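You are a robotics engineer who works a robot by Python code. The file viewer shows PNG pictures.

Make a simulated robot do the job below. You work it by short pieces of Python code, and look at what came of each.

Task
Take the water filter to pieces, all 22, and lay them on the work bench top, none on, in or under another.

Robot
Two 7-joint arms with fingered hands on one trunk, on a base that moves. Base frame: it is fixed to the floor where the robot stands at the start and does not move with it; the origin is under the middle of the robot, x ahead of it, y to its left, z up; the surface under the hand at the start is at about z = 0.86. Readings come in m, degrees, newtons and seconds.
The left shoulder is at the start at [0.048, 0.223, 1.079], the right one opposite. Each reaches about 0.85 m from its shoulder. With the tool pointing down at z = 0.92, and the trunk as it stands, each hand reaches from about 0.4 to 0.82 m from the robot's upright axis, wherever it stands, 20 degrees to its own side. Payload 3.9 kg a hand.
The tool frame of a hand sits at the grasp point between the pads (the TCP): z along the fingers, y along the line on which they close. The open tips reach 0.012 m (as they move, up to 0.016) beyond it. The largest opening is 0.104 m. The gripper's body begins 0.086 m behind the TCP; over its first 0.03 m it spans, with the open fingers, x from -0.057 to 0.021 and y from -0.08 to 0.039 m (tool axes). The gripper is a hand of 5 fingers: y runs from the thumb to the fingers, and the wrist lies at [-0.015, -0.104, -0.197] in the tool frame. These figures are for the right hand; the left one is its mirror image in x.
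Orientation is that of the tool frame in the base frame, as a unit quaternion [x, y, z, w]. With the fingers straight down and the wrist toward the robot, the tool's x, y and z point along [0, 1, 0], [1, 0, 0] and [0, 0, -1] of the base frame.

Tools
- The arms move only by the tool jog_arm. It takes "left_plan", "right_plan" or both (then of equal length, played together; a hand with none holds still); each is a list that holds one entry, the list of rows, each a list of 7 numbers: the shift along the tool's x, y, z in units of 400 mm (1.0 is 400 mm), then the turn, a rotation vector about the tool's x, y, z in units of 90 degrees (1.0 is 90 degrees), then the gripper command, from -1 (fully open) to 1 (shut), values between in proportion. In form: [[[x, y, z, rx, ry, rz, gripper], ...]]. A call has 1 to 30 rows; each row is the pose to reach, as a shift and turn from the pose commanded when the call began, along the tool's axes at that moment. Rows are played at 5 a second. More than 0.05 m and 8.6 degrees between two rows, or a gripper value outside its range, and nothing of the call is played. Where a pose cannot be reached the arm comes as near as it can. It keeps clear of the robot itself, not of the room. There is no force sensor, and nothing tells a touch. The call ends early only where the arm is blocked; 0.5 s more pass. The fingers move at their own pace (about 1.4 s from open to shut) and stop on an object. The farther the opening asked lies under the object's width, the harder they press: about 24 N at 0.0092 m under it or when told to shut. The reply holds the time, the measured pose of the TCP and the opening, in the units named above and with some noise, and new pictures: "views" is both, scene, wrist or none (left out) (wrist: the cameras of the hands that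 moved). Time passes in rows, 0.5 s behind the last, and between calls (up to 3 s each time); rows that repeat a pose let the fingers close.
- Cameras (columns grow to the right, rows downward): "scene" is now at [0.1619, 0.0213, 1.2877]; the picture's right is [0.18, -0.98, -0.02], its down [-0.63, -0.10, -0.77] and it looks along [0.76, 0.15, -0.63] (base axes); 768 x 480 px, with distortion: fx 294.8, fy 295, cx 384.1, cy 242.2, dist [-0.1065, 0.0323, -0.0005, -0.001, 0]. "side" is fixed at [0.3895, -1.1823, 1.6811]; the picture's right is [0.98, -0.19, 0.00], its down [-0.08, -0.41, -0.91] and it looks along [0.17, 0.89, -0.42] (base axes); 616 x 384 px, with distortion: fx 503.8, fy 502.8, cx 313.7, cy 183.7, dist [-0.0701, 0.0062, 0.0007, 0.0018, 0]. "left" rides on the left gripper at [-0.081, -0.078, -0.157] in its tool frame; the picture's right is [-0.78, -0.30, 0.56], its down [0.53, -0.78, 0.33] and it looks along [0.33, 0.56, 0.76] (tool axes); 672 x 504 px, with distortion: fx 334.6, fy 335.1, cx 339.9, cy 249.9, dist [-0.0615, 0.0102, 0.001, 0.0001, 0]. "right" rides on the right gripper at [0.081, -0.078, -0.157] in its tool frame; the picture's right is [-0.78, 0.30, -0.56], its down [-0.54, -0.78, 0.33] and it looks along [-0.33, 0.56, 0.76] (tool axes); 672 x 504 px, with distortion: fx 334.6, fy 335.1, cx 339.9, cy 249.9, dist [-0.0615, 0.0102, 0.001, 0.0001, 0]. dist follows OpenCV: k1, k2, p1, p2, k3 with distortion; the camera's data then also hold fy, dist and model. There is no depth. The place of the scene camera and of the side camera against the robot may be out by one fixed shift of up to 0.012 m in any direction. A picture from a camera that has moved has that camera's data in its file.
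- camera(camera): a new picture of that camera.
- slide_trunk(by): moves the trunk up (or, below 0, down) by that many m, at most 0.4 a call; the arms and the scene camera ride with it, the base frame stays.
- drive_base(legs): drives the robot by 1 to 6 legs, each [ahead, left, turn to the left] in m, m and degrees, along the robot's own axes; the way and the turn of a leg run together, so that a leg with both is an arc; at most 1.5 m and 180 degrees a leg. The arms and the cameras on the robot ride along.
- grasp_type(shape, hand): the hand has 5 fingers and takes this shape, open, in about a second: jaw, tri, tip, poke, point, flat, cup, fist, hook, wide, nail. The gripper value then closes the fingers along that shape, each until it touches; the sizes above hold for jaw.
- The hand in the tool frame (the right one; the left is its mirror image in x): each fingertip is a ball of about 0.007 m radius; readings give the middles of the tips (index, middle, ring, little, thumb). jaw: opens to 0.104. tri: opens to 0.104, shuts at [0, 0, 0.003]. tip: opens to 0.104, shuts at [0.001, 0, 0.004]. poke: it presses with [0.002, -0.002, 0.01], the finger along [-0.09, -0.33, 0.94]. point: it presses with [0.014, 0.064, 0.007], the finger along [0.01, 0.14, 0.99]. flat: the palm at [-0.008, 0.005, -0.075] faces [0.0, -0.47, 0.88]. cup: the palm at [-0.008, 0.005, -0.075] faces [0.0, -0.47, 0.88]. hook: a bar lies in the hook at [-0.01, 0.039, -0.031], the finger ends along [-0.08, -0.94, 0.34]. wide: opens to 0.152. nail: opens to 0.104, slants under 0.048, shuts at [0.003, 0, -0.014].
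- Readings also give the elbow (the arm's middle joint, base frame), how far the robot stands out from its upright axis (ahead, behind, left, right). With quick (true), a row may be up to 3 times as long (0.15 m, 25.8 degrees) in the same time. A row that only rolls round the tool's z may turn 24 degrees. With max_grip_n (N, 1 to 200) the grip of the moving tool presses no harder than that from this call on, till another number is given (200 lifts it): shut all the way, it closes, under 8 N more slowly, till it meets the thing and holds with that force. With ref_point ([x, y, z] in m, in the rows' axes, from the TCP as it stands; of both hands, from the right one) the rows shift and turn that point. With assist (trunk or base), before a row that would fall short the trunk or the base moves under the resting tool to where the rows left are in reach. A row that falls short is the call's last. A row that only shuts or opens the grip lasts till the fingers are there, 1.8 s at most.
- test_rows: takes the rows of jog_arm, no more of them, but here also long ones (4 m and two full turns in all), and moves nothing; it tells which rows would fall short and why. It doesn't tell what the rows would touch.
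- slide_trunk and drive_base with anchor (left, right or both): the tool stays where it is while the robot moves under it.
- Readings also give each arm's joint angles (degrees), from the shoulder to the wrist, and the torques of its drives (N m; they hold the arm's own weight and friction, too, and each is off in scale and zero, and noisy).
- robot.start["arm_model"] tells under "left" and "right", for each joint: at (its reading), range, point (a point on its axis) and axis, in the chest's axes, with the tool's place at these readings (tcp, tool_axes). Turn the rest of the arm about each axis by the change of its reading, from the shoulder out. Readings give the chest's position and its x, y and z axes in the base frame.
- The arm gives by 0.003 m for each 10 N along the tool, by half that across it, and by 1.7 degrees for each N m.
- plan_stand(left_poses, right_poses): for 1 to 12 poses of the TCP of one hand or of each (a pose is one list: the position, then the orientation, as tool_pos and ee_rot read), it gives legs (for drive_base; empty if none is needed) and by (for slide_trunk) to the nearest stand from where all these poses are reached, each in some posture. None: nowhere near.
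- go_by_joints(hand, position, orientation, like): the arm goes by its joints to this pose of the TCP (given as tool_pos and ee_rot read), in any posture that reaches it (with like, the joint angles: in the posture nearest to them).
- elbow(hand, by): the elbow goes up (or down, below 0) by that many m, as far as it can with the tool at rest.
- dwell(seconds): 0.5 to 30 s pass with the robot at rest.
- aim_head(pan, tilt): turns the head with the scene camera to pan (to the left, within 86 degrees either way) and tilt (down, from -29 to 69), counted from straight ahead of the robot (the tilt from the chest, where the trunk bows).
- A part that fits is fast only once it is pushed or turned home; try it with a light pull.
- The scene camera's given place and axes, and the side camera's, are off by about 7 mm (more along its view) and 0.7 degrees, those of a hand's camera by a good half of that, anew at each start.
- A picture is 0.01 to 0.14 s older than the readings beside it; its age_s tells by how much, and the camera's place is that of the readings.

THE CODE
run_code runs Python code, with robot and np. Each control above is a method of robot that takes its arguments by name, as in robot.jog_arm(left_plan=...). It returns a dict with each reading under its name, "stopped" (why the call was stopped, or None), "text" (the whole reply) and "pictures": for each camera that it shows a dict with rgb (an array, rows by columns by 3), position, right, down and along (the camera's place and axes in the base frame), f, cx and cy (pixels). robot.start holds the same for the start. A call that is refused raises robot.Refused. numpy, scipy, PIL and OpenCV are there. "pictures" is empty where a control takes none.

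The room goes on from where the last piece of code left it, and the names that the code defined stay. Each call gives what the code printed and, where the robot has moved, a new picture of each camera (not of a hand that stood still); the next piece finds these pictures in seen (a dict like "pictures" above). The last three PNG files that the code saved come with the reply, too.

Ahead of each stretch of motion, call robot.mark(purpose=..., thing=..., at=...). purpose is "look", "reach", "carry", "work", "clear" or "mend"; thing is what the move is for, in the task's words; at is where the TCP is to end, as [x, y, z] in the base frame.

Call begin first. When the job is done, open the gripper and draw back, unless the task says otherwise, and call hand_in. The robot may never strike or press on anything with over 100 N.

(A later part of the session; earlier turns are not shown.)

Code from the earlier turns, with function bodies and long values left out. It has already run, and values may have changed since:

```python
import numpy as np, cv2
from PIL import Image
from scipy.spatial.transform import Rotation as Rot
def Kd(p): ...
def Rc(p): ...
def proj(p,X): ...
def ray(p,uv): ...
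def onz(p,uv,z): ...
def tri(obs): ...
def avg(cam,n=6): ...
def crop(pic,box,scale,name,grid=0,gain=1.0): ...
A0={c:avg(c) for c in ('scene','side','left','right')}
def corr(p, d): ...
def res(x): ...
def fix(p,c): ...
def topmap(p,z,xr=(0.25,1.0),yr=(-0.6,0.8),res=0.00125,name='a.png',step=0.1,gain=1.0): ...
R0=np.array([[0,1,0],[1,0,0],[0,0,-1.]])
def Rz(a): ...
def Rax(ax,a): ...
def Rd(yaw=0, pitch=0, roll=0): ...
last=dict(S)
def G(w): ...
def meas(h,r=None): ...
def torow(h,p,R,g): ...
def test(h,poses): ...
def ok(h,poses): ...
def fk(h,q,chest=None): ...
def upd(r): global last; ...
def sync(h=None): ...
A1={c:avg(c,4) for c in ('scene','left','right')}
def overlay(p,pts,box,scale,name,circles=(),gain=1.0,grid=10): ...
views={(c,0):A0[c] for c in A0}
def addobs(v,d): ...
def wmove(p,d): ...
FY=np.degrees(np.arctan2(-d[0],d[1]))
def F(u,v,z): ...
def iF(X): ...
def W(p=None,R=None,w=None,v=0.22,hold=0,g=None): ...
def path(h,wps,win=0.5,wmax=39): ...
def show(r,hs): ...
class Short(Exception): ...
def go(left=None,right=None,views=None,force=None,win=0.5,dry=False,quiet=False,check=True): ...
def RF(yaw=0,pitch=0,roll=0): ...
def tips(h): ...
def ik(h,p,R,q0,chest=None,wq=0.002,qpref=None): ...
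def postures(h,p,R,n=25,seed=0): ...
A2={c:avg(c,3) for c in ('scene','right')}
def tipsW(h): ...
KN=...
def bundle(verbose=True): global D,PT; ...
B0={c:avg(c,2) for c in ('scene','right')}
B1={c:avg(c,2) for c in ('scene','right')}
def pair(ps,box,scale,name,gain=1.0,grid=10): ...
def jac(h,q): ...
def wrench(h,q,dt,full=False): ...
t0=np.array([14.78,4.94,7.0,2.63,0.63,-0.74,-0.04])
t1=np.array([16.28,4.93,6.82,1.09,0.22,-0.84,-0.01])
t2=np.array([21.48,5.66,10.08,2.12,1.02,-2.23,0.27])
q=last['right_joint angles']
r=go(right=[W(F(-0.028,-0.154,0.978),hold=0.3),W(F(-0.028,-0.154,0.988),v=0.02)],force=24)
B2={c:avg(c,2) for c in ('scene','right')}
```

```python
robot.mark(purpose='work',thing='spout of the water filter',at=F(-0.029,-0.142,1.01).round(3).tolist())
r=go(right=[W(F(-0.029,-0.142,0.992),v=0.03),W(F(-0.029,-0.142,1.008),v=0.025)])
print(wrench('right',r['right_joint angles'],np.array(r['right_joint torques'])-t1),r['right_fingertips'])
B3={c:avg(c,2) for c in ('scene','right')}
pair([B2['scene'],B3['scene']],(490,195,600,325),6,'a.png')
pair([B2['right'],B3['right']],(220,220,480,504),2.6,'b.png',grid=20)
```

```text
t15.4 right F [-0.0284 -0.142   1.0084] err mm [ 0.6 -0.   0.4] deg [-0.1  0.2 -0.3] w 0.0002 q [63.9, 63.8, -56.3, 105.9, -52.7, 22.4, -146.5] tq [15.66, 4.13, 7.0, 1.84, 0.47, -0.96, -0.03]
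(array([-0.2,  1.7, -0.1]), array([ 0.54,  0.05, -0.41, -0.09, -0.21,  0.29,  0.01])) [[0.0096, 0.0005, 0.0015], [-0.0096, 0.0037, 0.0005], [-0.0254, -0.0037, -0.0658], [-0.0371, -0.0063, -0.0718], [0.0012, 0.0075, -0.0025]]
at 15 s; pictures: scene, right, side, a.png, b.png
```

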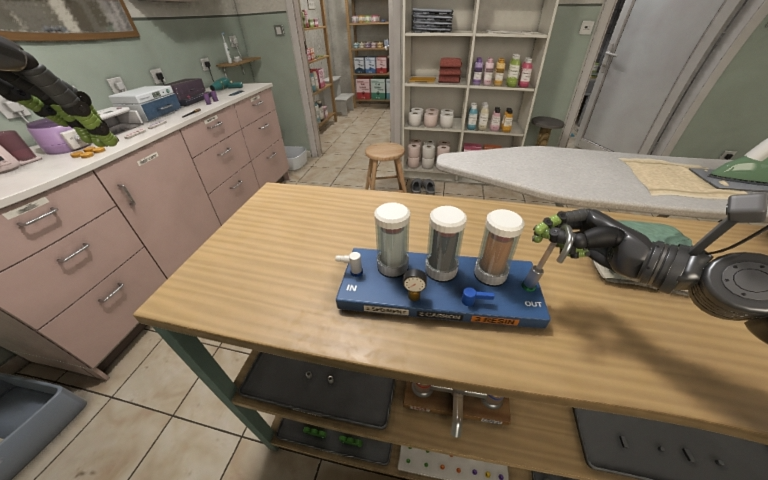

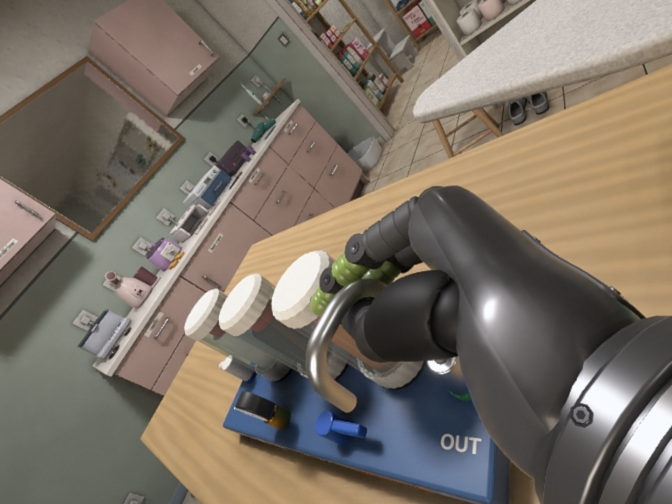

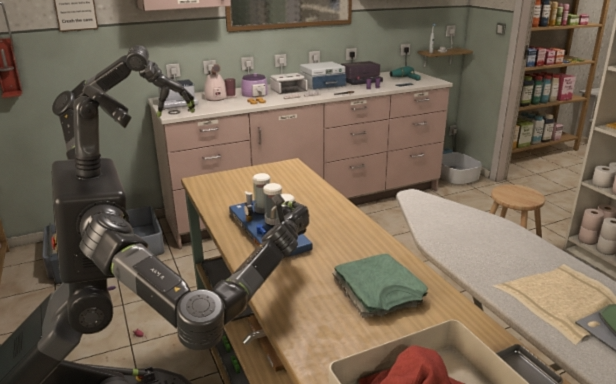

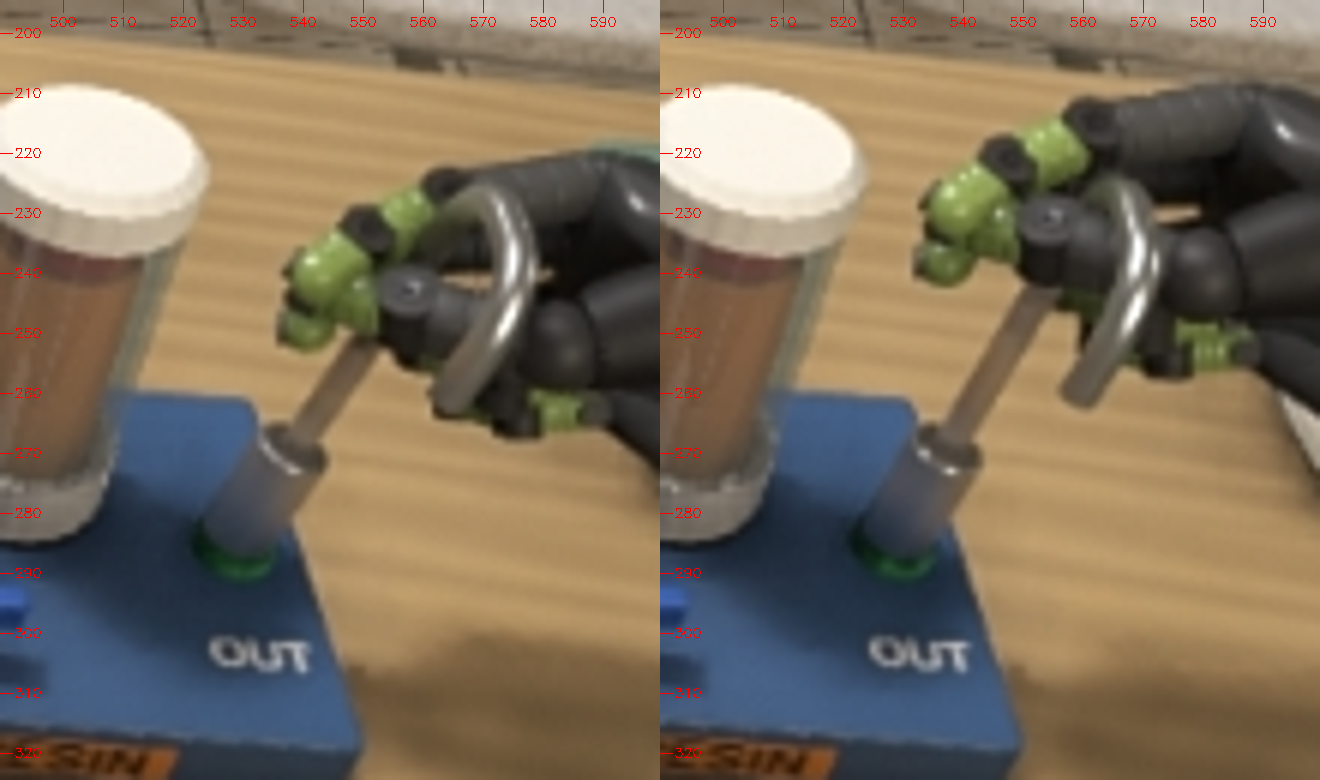

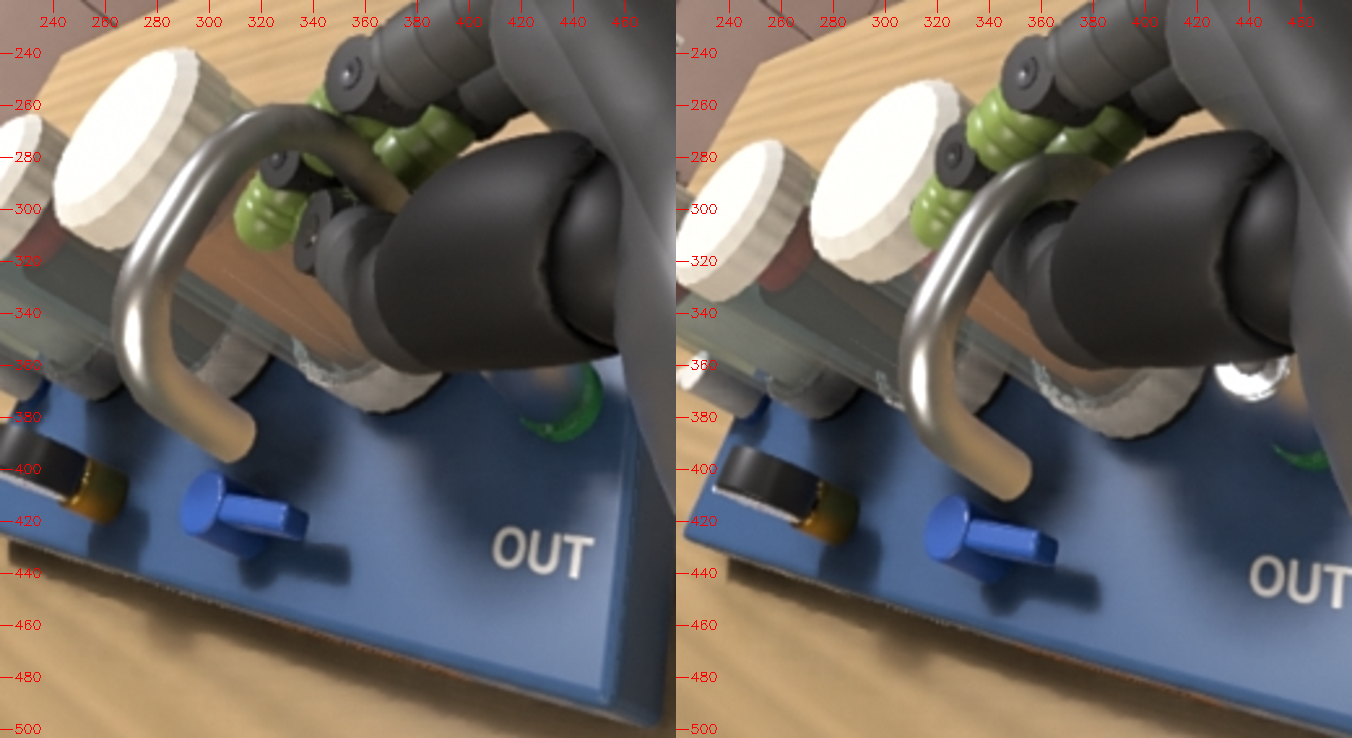

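```python
def onu(p,uv,u):
    v=ray(p,uv)@Rz(FY); o=iF(p['position']); t=(u-o[0])/v[:,0]; return (o+v*t[:,None]).round(4)
sc=fix(B3['scene'],'scene'); rc=fix(B3['right'],'right')
X,e=tri([(sc,(559.2,260.8)),(rc,(351.8,406))]); print('tip',iF(X).round(4),e)
X,e=tri([(sc,(537.3,269.2)),(rc,(441,361))]); print('sleeve',iF(X).round(4),e)
print(onu(sc,[(537.3,269.2),(552.8,242.8),(545,256),(528,285.5)],-0.027))
sc0=fix(B0['scene'],'scene'); print(onu(sc0,[(535,269.6),(546,240),(528,285.5)],-0.027))
crop(B3['scene'],(510,240,570,300),16,'a.png',5,1.3)
crop(B3['right'],(380,330,500,450),8,'b.png',10,1.3)
```

```text
tip [-0.0783 -0.1609  0.9967] [array([0.4, 1. ]), array([-1.4, -3. ])]
sleeve [-0.0275 -0.1626  0.931 ] [array([0.3, 0.7]), array([-1. , -1.7])]
[[-0.027  -0.1619  0.9321]
 [-0.027  -0.1685  0.99  ]
 [-0.027  -0.1652  0.9621]
 [-0.027  -0.1581  0.8914]]
[[-0.027  -0.1577  0.931 ]
 [-0.027  -0.1557  0.9947]
 [-0.027  -0.1574  0.8916]]
at 15 s; pictures: a.png, b.png
```

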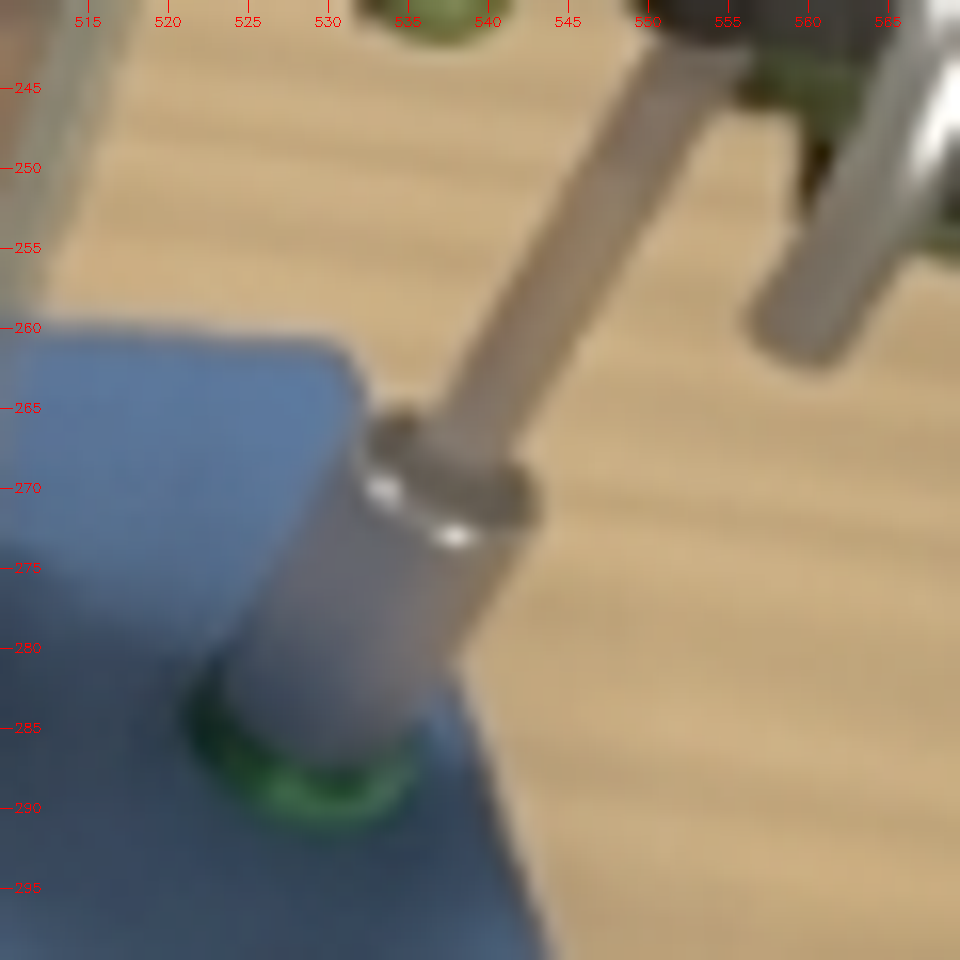

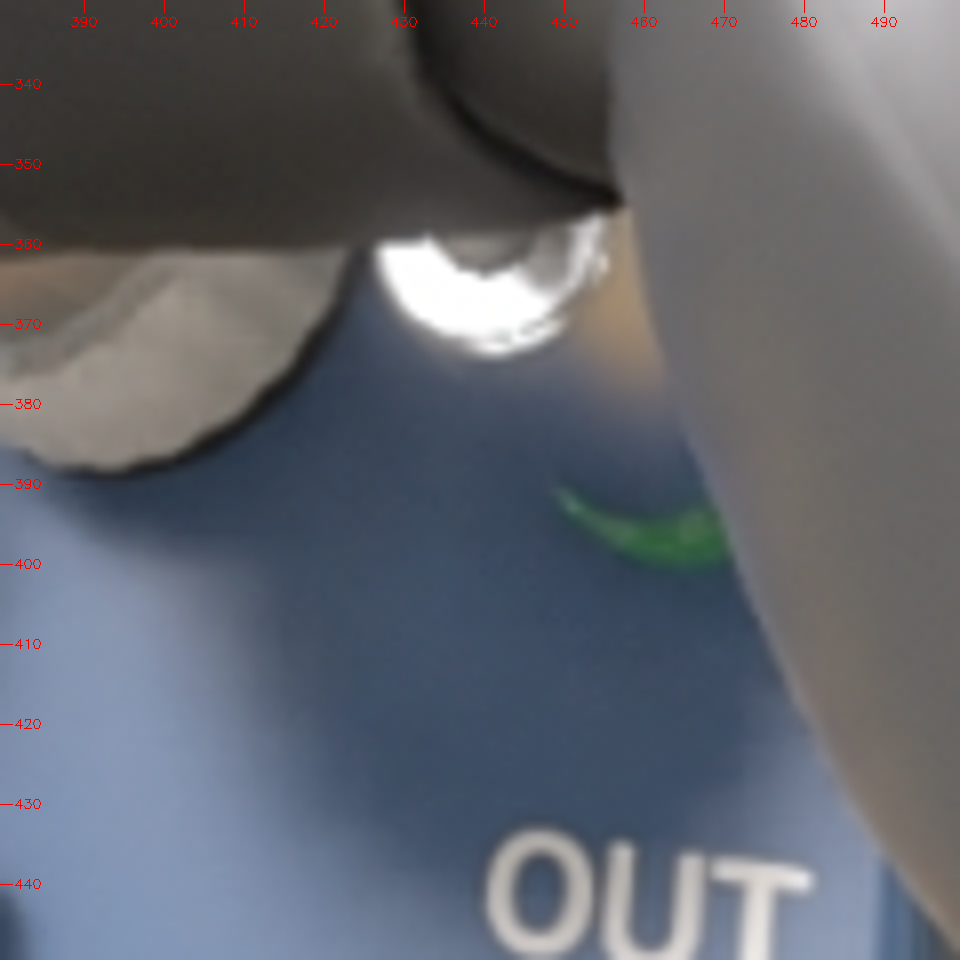

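```python
robot.mark(purpose='mend',thing='spout of the water filter',at=F(-0.027,-0.163,0.918).round(3).tolist())
r=go(right=[W(F(-0.028,-0.146,0.978),v=0.06),W(F(-0.027,-0.152,0.968),w=0.042,hold=0.6),W(F(-0.027,-0.164,0.945),RF(0,0,76),v=0.05),W(F(-0.027,-0.163,0.918),v=0.05)])
print(tips('right'))
B4={c:avg(c,2) for c in ('scene','right')}
pair([B3['scene'],B4['scene']],(490,195,600,325),6,'a.png')
pair([B3['right'],B4['right']],(200,200,460,484),2.6,'b.png',grid=20)
```

```text
t18.6 right F [-0.0279 -0.1612  0.9196] err mm [-0.9  1.8  1.6] deg [ 0.2  0.1 -0.2] w 0.0409 q [47.9, 60.2, -47.5, 99.9, -50.3, 26.0, -162.7] tq [16.53, 4.67, 6.62, 2.84, 0.34, -0.66, 0.06]
[[ 0.0003 -0.1564  0.9264]
 [ 0.0002 -0.1596  0.9093]
 [-0.035  -0.22    0.9083]
 [-0.0363 -0.2289  0.8984]
 [-0.0564 -0.158   0.9184]]
at 19 s; pictures: scene, right, side, a.png, b.png
```

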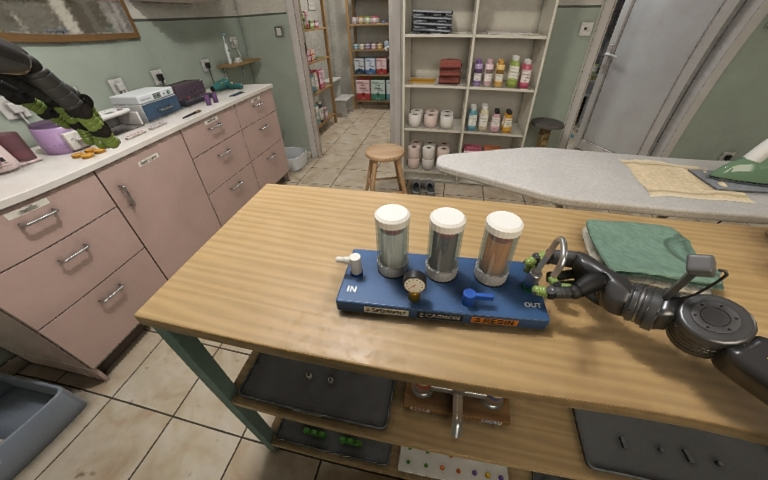

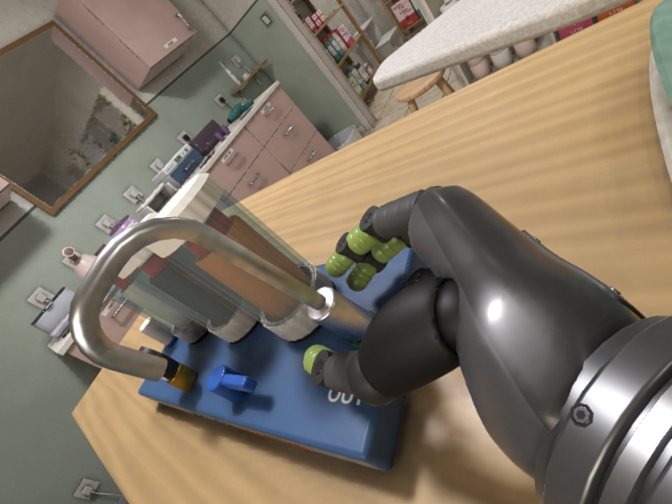

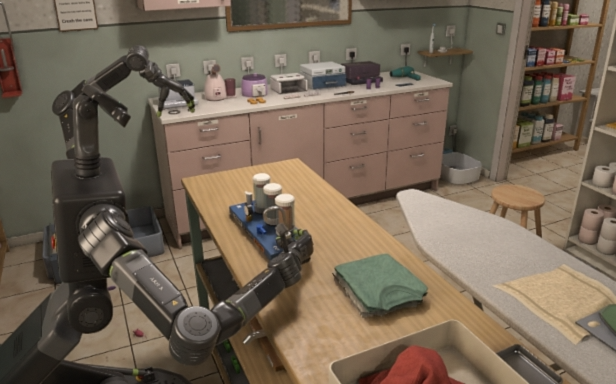

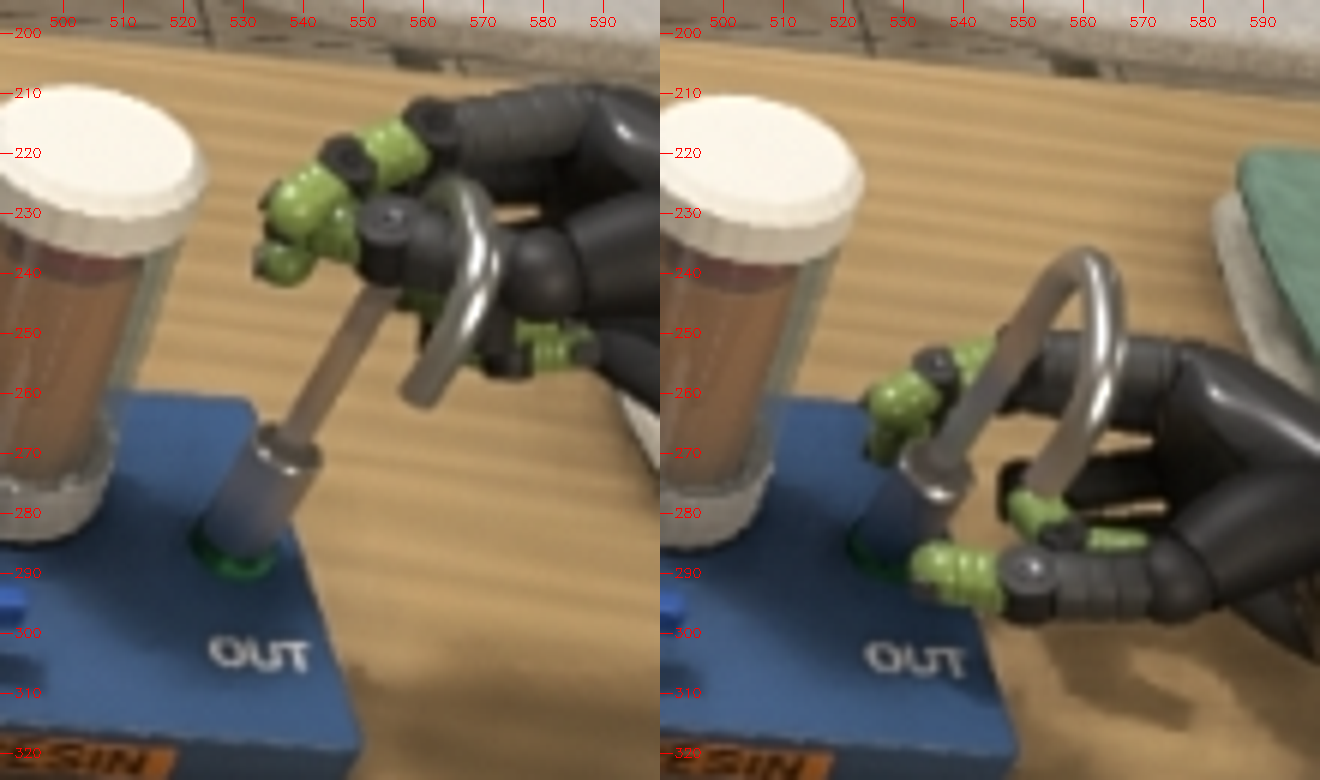

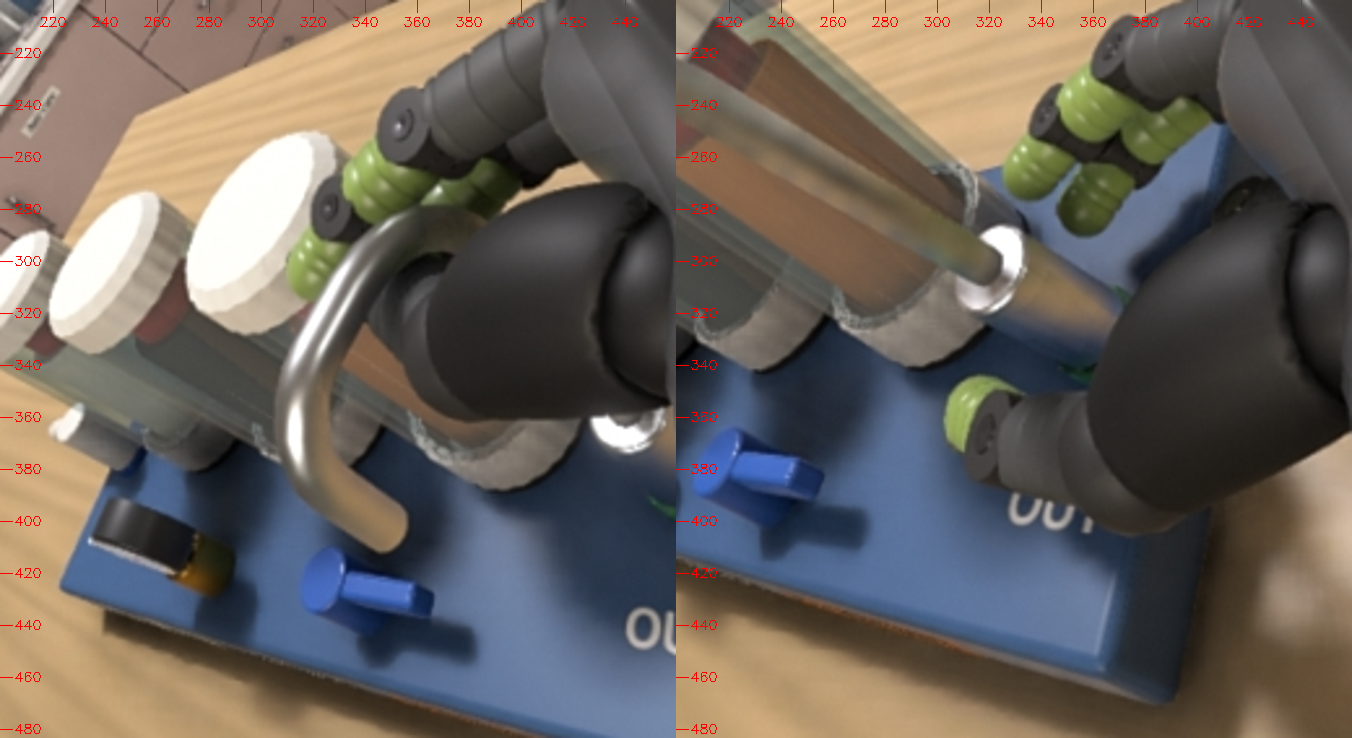

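```python
r=go(right=[W(g=1,hold=0.1)],force=9,win=0.1); print(r['right_fingertips'])
robot.mark(purpose='carry',thing='spout of the water filter',at=F(-0.11,-0.50,0.872).round(3).tolist())
r=go(right=[W(F(-0.027,-0.162,0.94),v=0.03),W(F(-0.027,-0.162,0.962),v=0.06)]); print(r['right_fingertips'])
B5={c:avg(c,2) for c in ('scene','right')}
pair([B4['scene'],B5['scene']],(490,195,600,325),6,'a.png')
pair([B4['right'],B5['right']],(200,200,460,484),2.6,'b.png',grid=20)
```

```text
t20.2 right F [-0.0276 -0.1613  0.9197] err mm [-0.6  1.7  1.7] deg [ 0.2 -0.  -0.3] w 0.0158 q [47.9, 60.2, -47.5, 99.8, -50.3, 26.0, -162.6] tq [14.66, 4.7, 6.61, 3.24, 0.52, -0.45, -0.1]
[[0.0083, 0.0138, 0.004], [-0.0074, 0.0162, 0.0041], [-0.0254, -0.0072, -0.0568], [-0.0353, -0.0078, -0.0629], [0.0002, -0.0159, 0.003]]
t22.1 right F [-0.0271 -0.1617  0.9633] err mm [-0.1  0.3  1.3] deg [ 0.2 -0.  -0.3] w 0.0157 q [54.6, 62.8, -49.7, 102.4, -53.6, 26.6, -153.8] tq [17.11, 4.63, 6.8, 3.0, 0.35, -1.08, 0.02]
[[0.009, 0.0133, 0.0041], [-0.009, 0.0157, 0.0041], [-0.0256, -0.0048, -0.0647], [-0.0368, -0.0047, -0.0713], [0.0002, -0.0159, 0.003]]
at 22 s; pictures: scene, right, side, a.png, b.png
```

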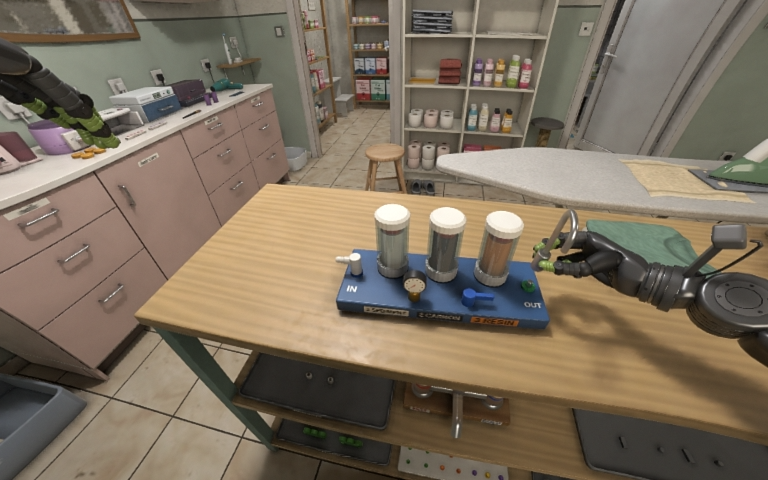

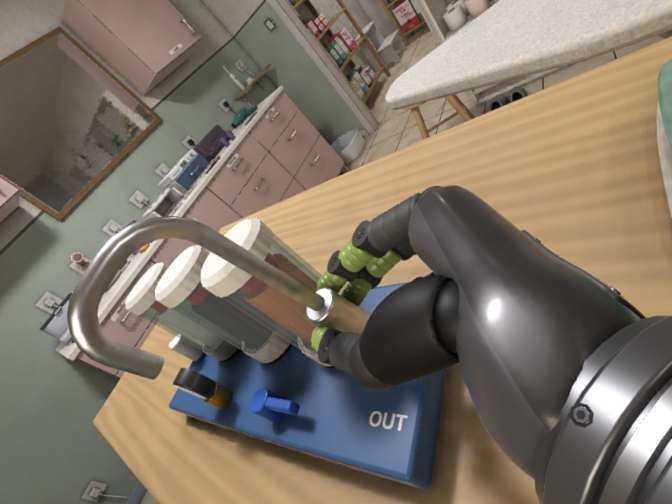

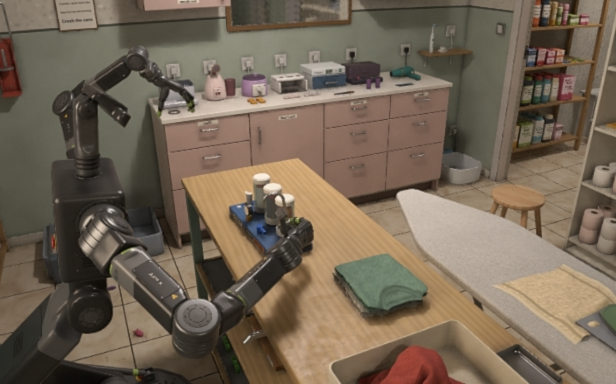

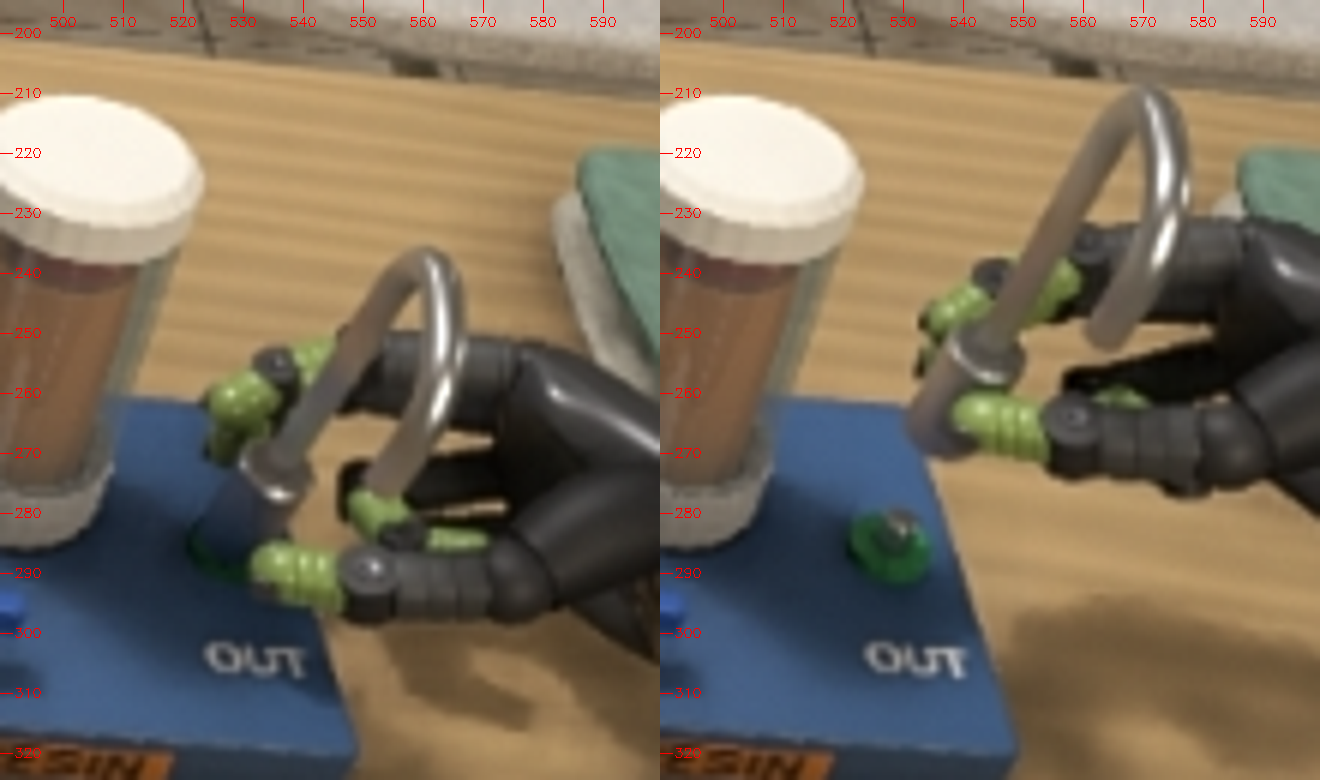

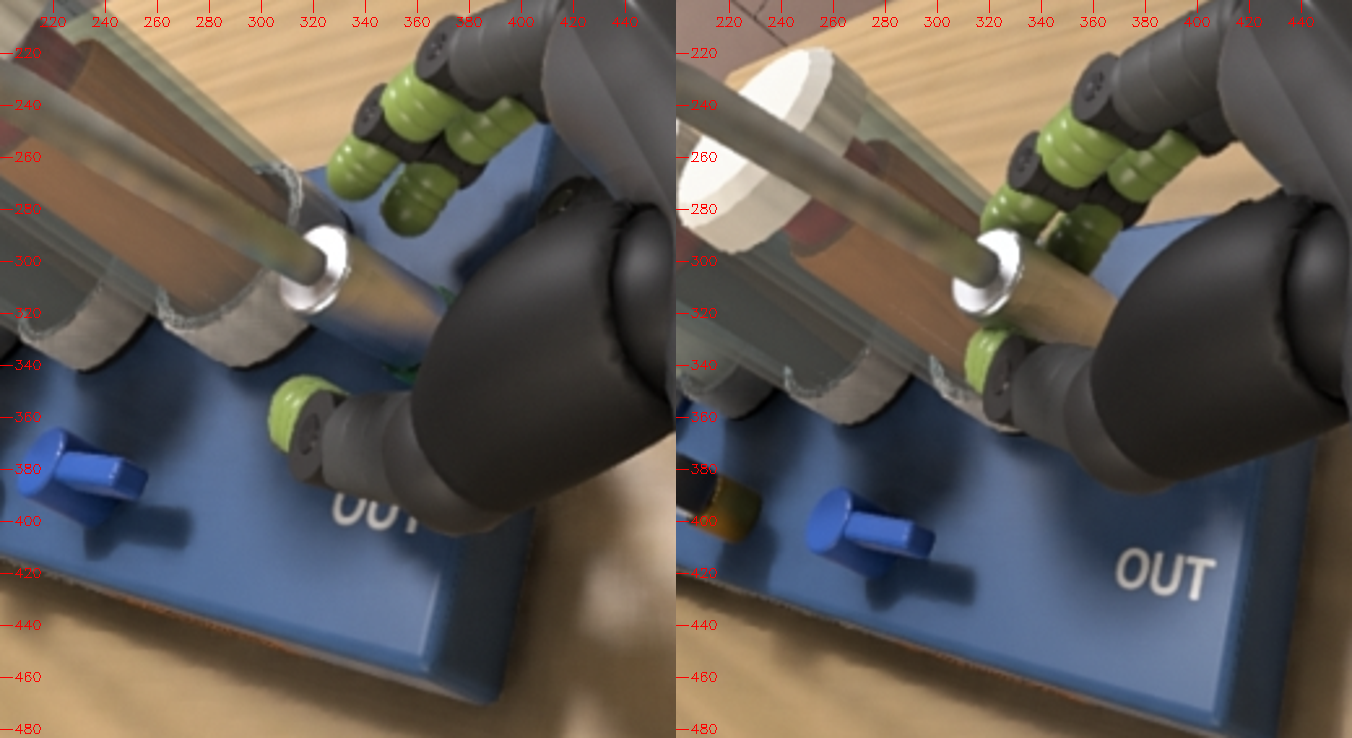

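```python
sc=fix(B5['scene'],'scene'); rc=fix(B5['right'],'right')
Xs,e=tri([(sc,(543.8,252.8)),(rc,(318.7,304.1))]); print('sleeve',iF(Xs).round(4),e)
Xt,e=tri([(sc,(562.8,250.8)),(rc,(157,366))]); print('tip',iF(Xt).round(4),e)
n1=np.cross(*ray(sc,[(545.5,248),(561.5,220.5)])); n2=np.cross(*ray(rc,[(312,298.5),(210,238)]))
ax=np.cross(n1,n2); ax/=np.linalg.norm(ax); ax*=np.sign(ax[2]); print('axis',(ax@Rz(FY)).round(3))
side=(Xt-Xs)-ax*((Xt-Xs)@ax); print(np.linalg.norm(side),(Xt-Xs)@ax); side/=np.linalg.norm(side)
p,R=meas('right'); Osp=np.c_[ax,side,np.cross(ax,side)]; print((R.T@Osp).round(3),(R.T@(Xs-p)).round(4))
def ang(R):
    # yaw, pitch, roll as RF takes them
    e=Rot.from_matrix(Rz(-FY)@R@R0.T).as_euler('ZXY',degrees=True); return np.round([e[0],-e[2],e[1]],1)
for yaw in (0,-20,-35):
    a2=Rz(FY+yaw)@np.array([0,1,0.]); s2=Rz(FY+yaw)@np.array([-1,0,0.]); Rt=np.c_[a2,s2,np.cross(a2,s2)]@Osp.T@R; print(ang(Rt))
sh=onz(sc,[(583,232),(603,282),(715,299),(724,288)],0.858); print(iF(sh).round(3))
topmap(sc,0.858,(0.25,1.0),(-0.6,0.9),name='a.png')
```

```text
sleeve [-0.0318 -0.1596  0.9737] [array([0.1, 0.7]), array([-0.8, -1.9])]
tip [-0.0939 -0.1495  1.031 ] [array([0.1, 0.5]), array([-0.5, -1.7])]
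axis [-0.14  -0.036  0.989]
0.05493385331418387 0.06510443698237252
[[ 0.952 -0.071 -0.298]
 [-0.139 -0.967 -0.215]
 [-0.273  0.246 -0.93 ]] [ 0.0106 -0.0047 -0.0004]
[ -4.2 -13.  -17.3]
[-24.2 -13.  -17.3]
[-39.2 -13.  -17.3]
[[ 0.2   -0.354  0.858]
 [ 0.033 -0.333  0.858]
 [ 0.009 -0.533  0.858]
 [ 0.041 -0.571  0.858]]
at 22 s; pictures: a.png
```

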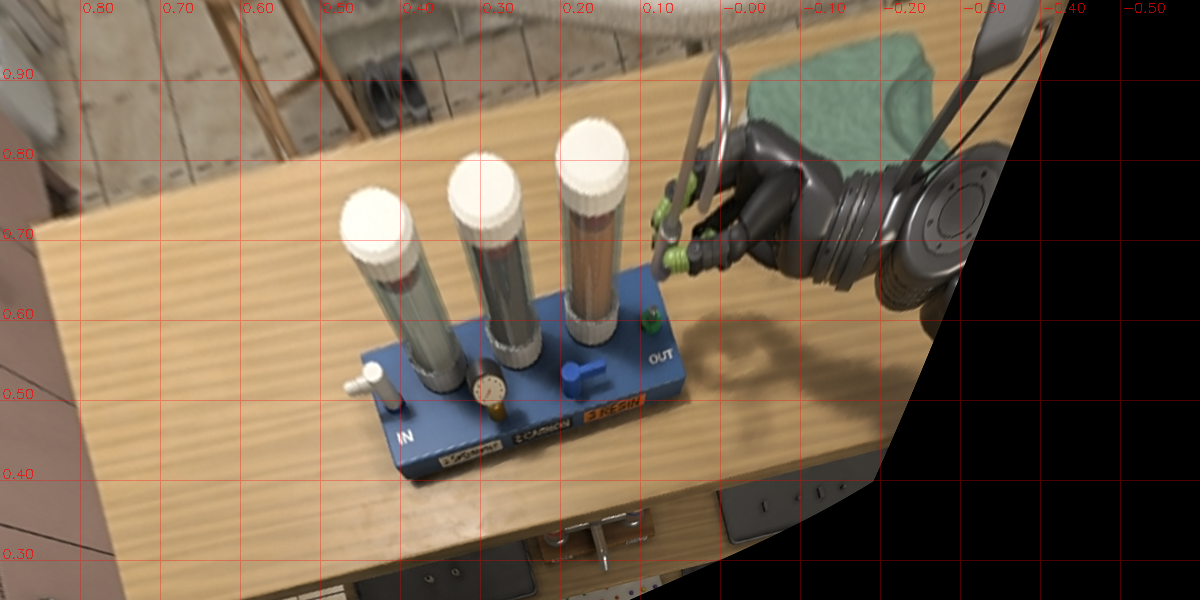

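```python
A5={'side':avg('side',3)}
def tile(items,name,scale=12,rad=14,gain=1.0,ncol=4):
    ims=[]
    for p,(x,y) in items:
        x=int(x);y=int(y); crop(p,(x-rad,y-rad,x+rad,y+rad),scale,name,5 if rad<20 else 10,gain); ims.append(np.array(Image.open(name)))
    while len(ims)%ncol: ims.append(ims[0]*0)
    Image.fromarray(np.concatenate([np.concatenate(ims[i:i+ncol],1) for i in range(0,len(ims),ncol)],0)).save(name)
tile([(A1['scene'],(267,184)),(A5['side'],(298,159)),(A1['left'],(301,160)),(A2['right'],(234,246)),(A1['scene'],(136,313)),(A5['side'],(183,178)),(A1['left'],(378,381)),(A2['right'],(122,435))],'a.png')
```

```text
at 22 s; pictures: a.png
```

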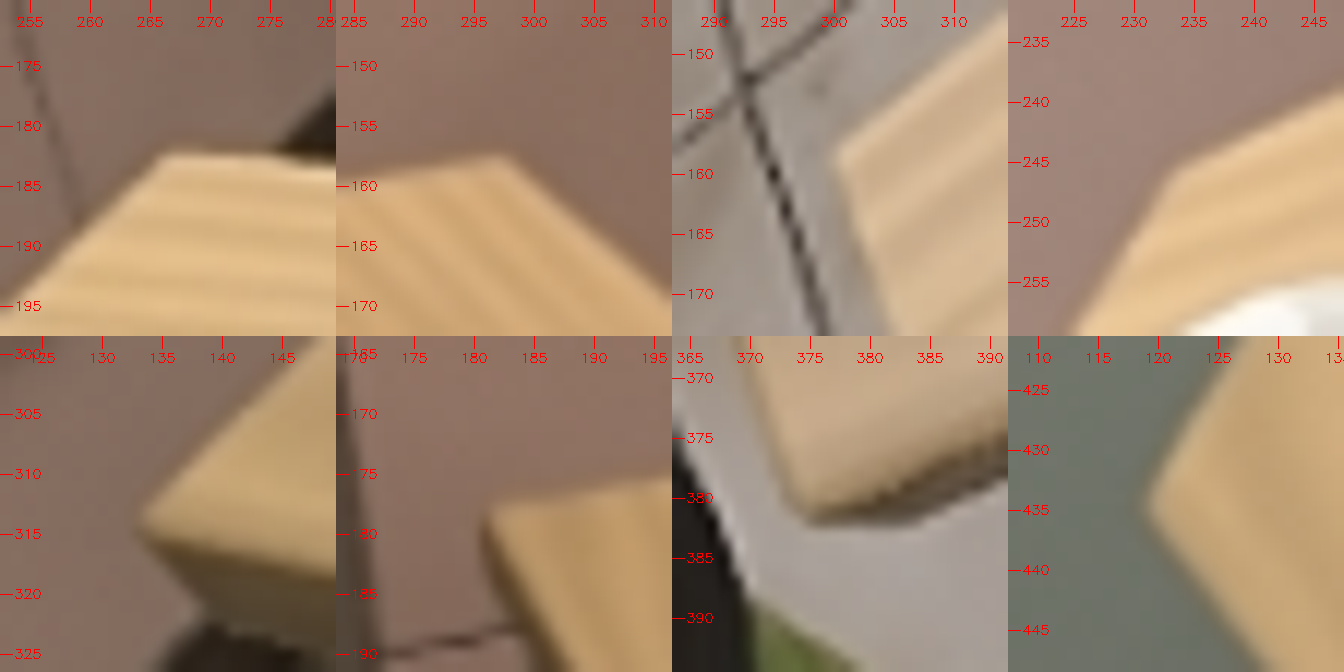

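```python
addobs(('scene',1),dict(tBL=(266,182.4),tFL=(133,314.4)))
addobs(('side',0),dict(tBL=(297.6,157.4),tFL=(181.3,178.2)))
addobs(('left',1),dict(tBL=(300,158.4),tFL=(373.8,381.8)))
addobs(('right',2),dict(tBL=(233.3,246),tFL=(118.8,435)))
views[('right',5)]=B5['right']; views[('scene',5)]=B5['scene']
addobs(('right',5),dict(sl5=(318.7,304.1),tip5=(157,366)))
addobs(('scene',5),dict(sl5=(543.8,252.8),tip5=(562.8,250.8)))
bundle()
TL=tipsW('left')
overlay(fix(A1['left'],'left'),TL,(240,180,400,440),4.5,'a.png')
overlay(fix(A1['scene'],'scene'),TL,(40,80,140,160),10,'b.png')
overlay(fix(A5['side'],'side'),TL,(130,60,220,130),10,'c.png')
```

```text
scene [-0.0027  0.0075  0.0059] [0.03 0.19 0.18]
side [ 0.0027  0.0017 -0.0042] [0.14 0.02 0.27]
left [0.0048 0.0072 0.0004] [-0.39  0.55  0.04]
right [ 0.0002  0.0028 -0.0036] [0.13 0.13 0.44]
odo [ 0.0002 -0.0005  0.0003] rms 0.5237509537749278 1.6442042587320884 known [ 0.1  0.7 -0.9 -0.4  0.9  0.5  0.4 -0.4  0.8  0.4]
sd [0.0012 0.001  0.0011]
cap1 [-0.0032  0.0871  1.0145]
cap2 [-0.0044 -0.0023  1.0138]
cap3 [-0.0039 -0.0921  1.0139]
inlet [-0.0253  0.152   0.9303]
BL [0.0423 0.1727 0.8888]
FL [-0.0933  0.173   0.8887]
IN [-0.0653  0.1522  0.8898]
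gauge [-0.0799  0.0428  0.9292]
lever [-0.0718 -0.0474  0.9129]
FR [-0.0945 -0.1784  0.8874]
OUT [-0.0667 -0.1576  0.8895]
BR [ 0.0412 -0.1796  0.8878]
tip [-0.0815 -0.1573  0.9932]
sleeve [-0.0279 -0.1565  0.9314]
barb [-0.0246  0.1864  0.9201]
lend [-0.0717 -0.0862  0.9121]
tBL [0.3529 0.5251 0.8588]
tFL [-0.1591  0.5576  0.858 ]
sl5 [-0.0323 -0.1596  0.9734]
tip5 [-0.0943 -0.1495  1.0311]
at 22 s; pictures: a.png, b.png, c.png
```

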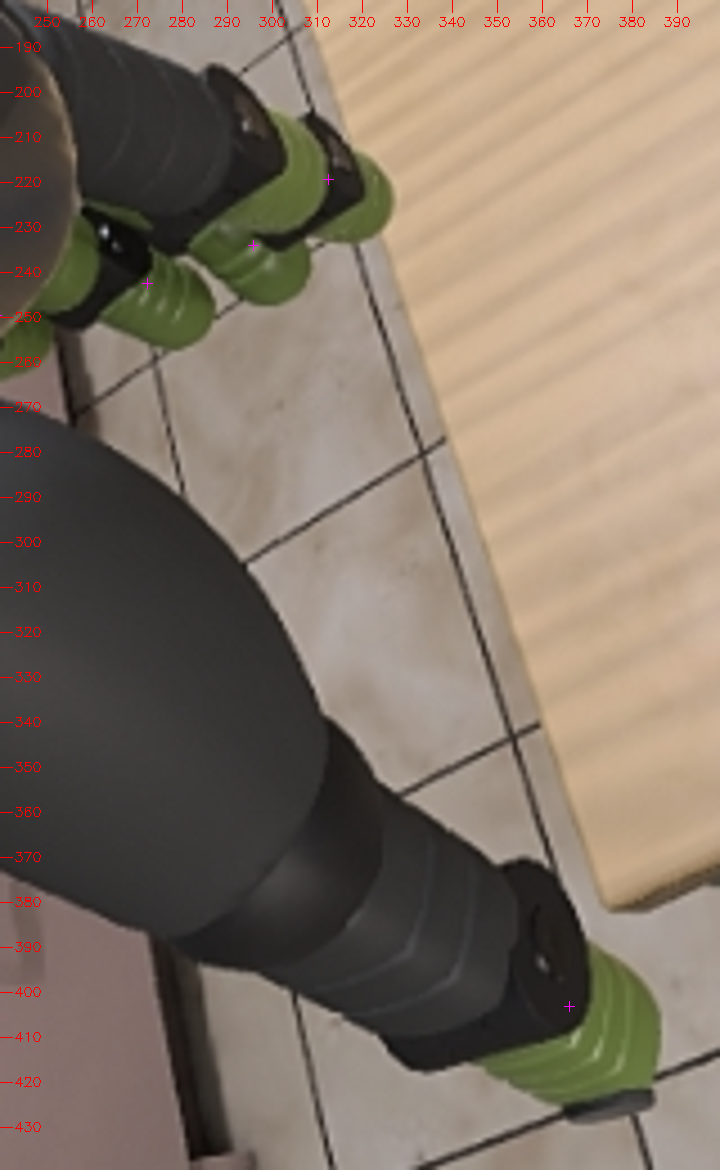

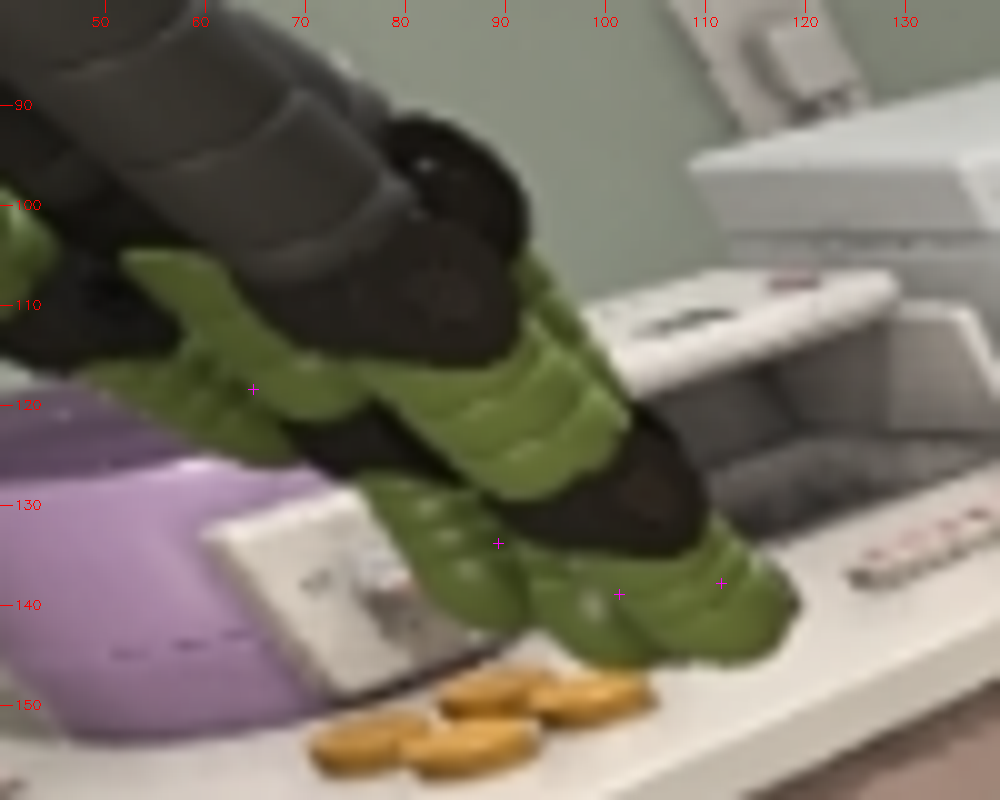

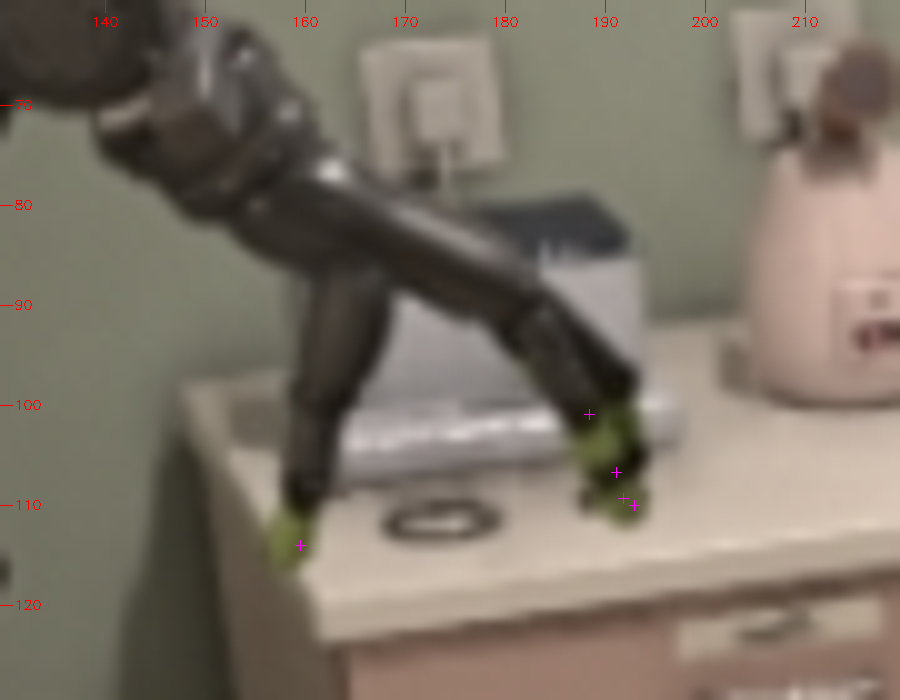

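```python
KN+=[(('left',1),TL[0],(317,223.5),1.2),(('left',1),TL[1],(299.3,238),1.2),(('left',1),TL[2],(277.5,247),1.2),(('left',1),TL[4],(371,408.5),2.5),(('side',0),TL[4],(158.2,113.8),0.7),(('scene',1),TL[0],(112,139),1.5)]
bundle()
ZT=0.858
go(right=[W(F(-0.05,-0.30,0.985),RF(0,-4,45)),W(F(-0.045,-0.55,0.93),RF(-10,-11,-15)),W(F(-0.045,-0.55,0.872),v=0.06)],dry=True)
print(iF(onz(fix(A0['scene'],'scene'),[(688,306),(592,215),(463,249),(548,243),(600,337),(760,319)],ZT)).round(3))
```

```text
scene [-0.0035  0.0062  0.006 ] [0.01 0.26 0.36]
side [ 0.0008  0.003  -0.0014] [0.19 0.11 0.41]
left [0.0025 0.0041 0.0004] [-0.51  0.58  0.34]
right [ 0.0004  0.0027 -0.0038] [0.17 0.18 0.65]
odo [-0.0006 -0.0007  0.0004] rms 0.553841349386639 1.8230514862899554 known [-0.2  1.1 -1.1 -0.   0.9  0.8  0.4 -0.3  0.8  0.5 -0.5 -0.2  0.3 -0.2 -1.2 -0.5  0.5 -0.1  0.8  0.8 -0.4  0.2]
sd [0.0009 0.0008 0.0009]
cap1 [-0.0019  0.0871  1.0151]
cap2 [-0.0036 -0.0023  1.0144]
cap3 [-0.0032 -0.0922  1.0142]
inlet [-0.0238  0.1524  0.9309]
BL [0.0439 0.173  0.8892]
FL [-0.0919  0.1737  0.8893]
IN [-0.0638  0.1528  0.8903]
gauge [-0.0789  0.0432  0.9297]
lever [-0.0711 -0.0471  0.9132]
FR [-0.0942 -0.1781  0.8875]
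OUT [-0.0663 -0.1573  0.8896]
BR [ 0.0414 -0.1796  0.8881]
tip [-0.081  -0.1572  0.9934]
sleeve [-0.0274 -0.1565  0.9314]
barb [-0.023   0.1869  0.9208]
lend [-0.0711 -0.0859  0.9123]
tBL [0.3554 0.5248 0.8596]
tFL [-0.1563  0.5598  0.8587]
sl5 [-0.032  -0.1597  0.9734]
tip5 [-0.0939 -0.1494  1.0313]
20 rows; ok
[[-0.198 -0.693  0.858]
 [ 0.1   -0.714  0.858]
 [ 0.029 -0.33   0.858]
 [ 0.016 -0.53   0.858]
 [-0.225 -0.482  0.858]
 [-0.242 -0.786  0.858]]
at 22 s; pictures: scene, side
```

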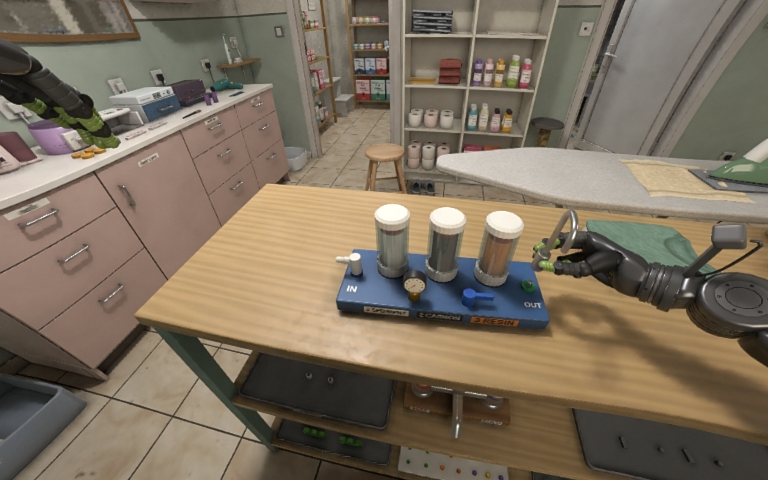

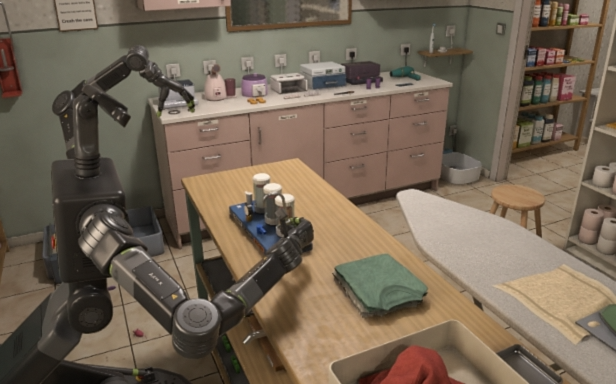

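```python
robot.mark(purpose='carry',thing='spout of the water filter',at=F(-0.07,-0.56,0.875).round(3).tolist())
r=go(right=[W(F(-0.06,-0.33,0.985),RF(0,-3,38)),W(F(-0.07,-0.56,0.915),RF(-4,-6,-17)),W(F(-0.07,-0.56,0.875),v=0.05)],views='both')
print(tips('right'))
crop(r['pictures']['scene'],(600,250,768,400),7,'a.png',10)
```

```text
t26.3 right F [-0.0715 -0.5608  0.8753] err mm [-1.5 -0.8  0.3] deg [-0.1 -0.1 -0.2] w 0.0156 q [76.5, 78.9, -64.1, 88.9, -116.1, 67.3, -170.1] tq [12.99, 3.16, 6.62, 1.2, -0.32, -0.81, 0.02]
[[-0.0582 -0.5548  0.8674]
 [-0.0577 -0.5718  0.8728]
 [-0.07   -0.5663  0.9448]
 [-0.0698 -0.5751  0.9544]
 [-0.0883 -0.5581  0.8739]]
at 26 s; pictures: scene, right, side, a.png
```

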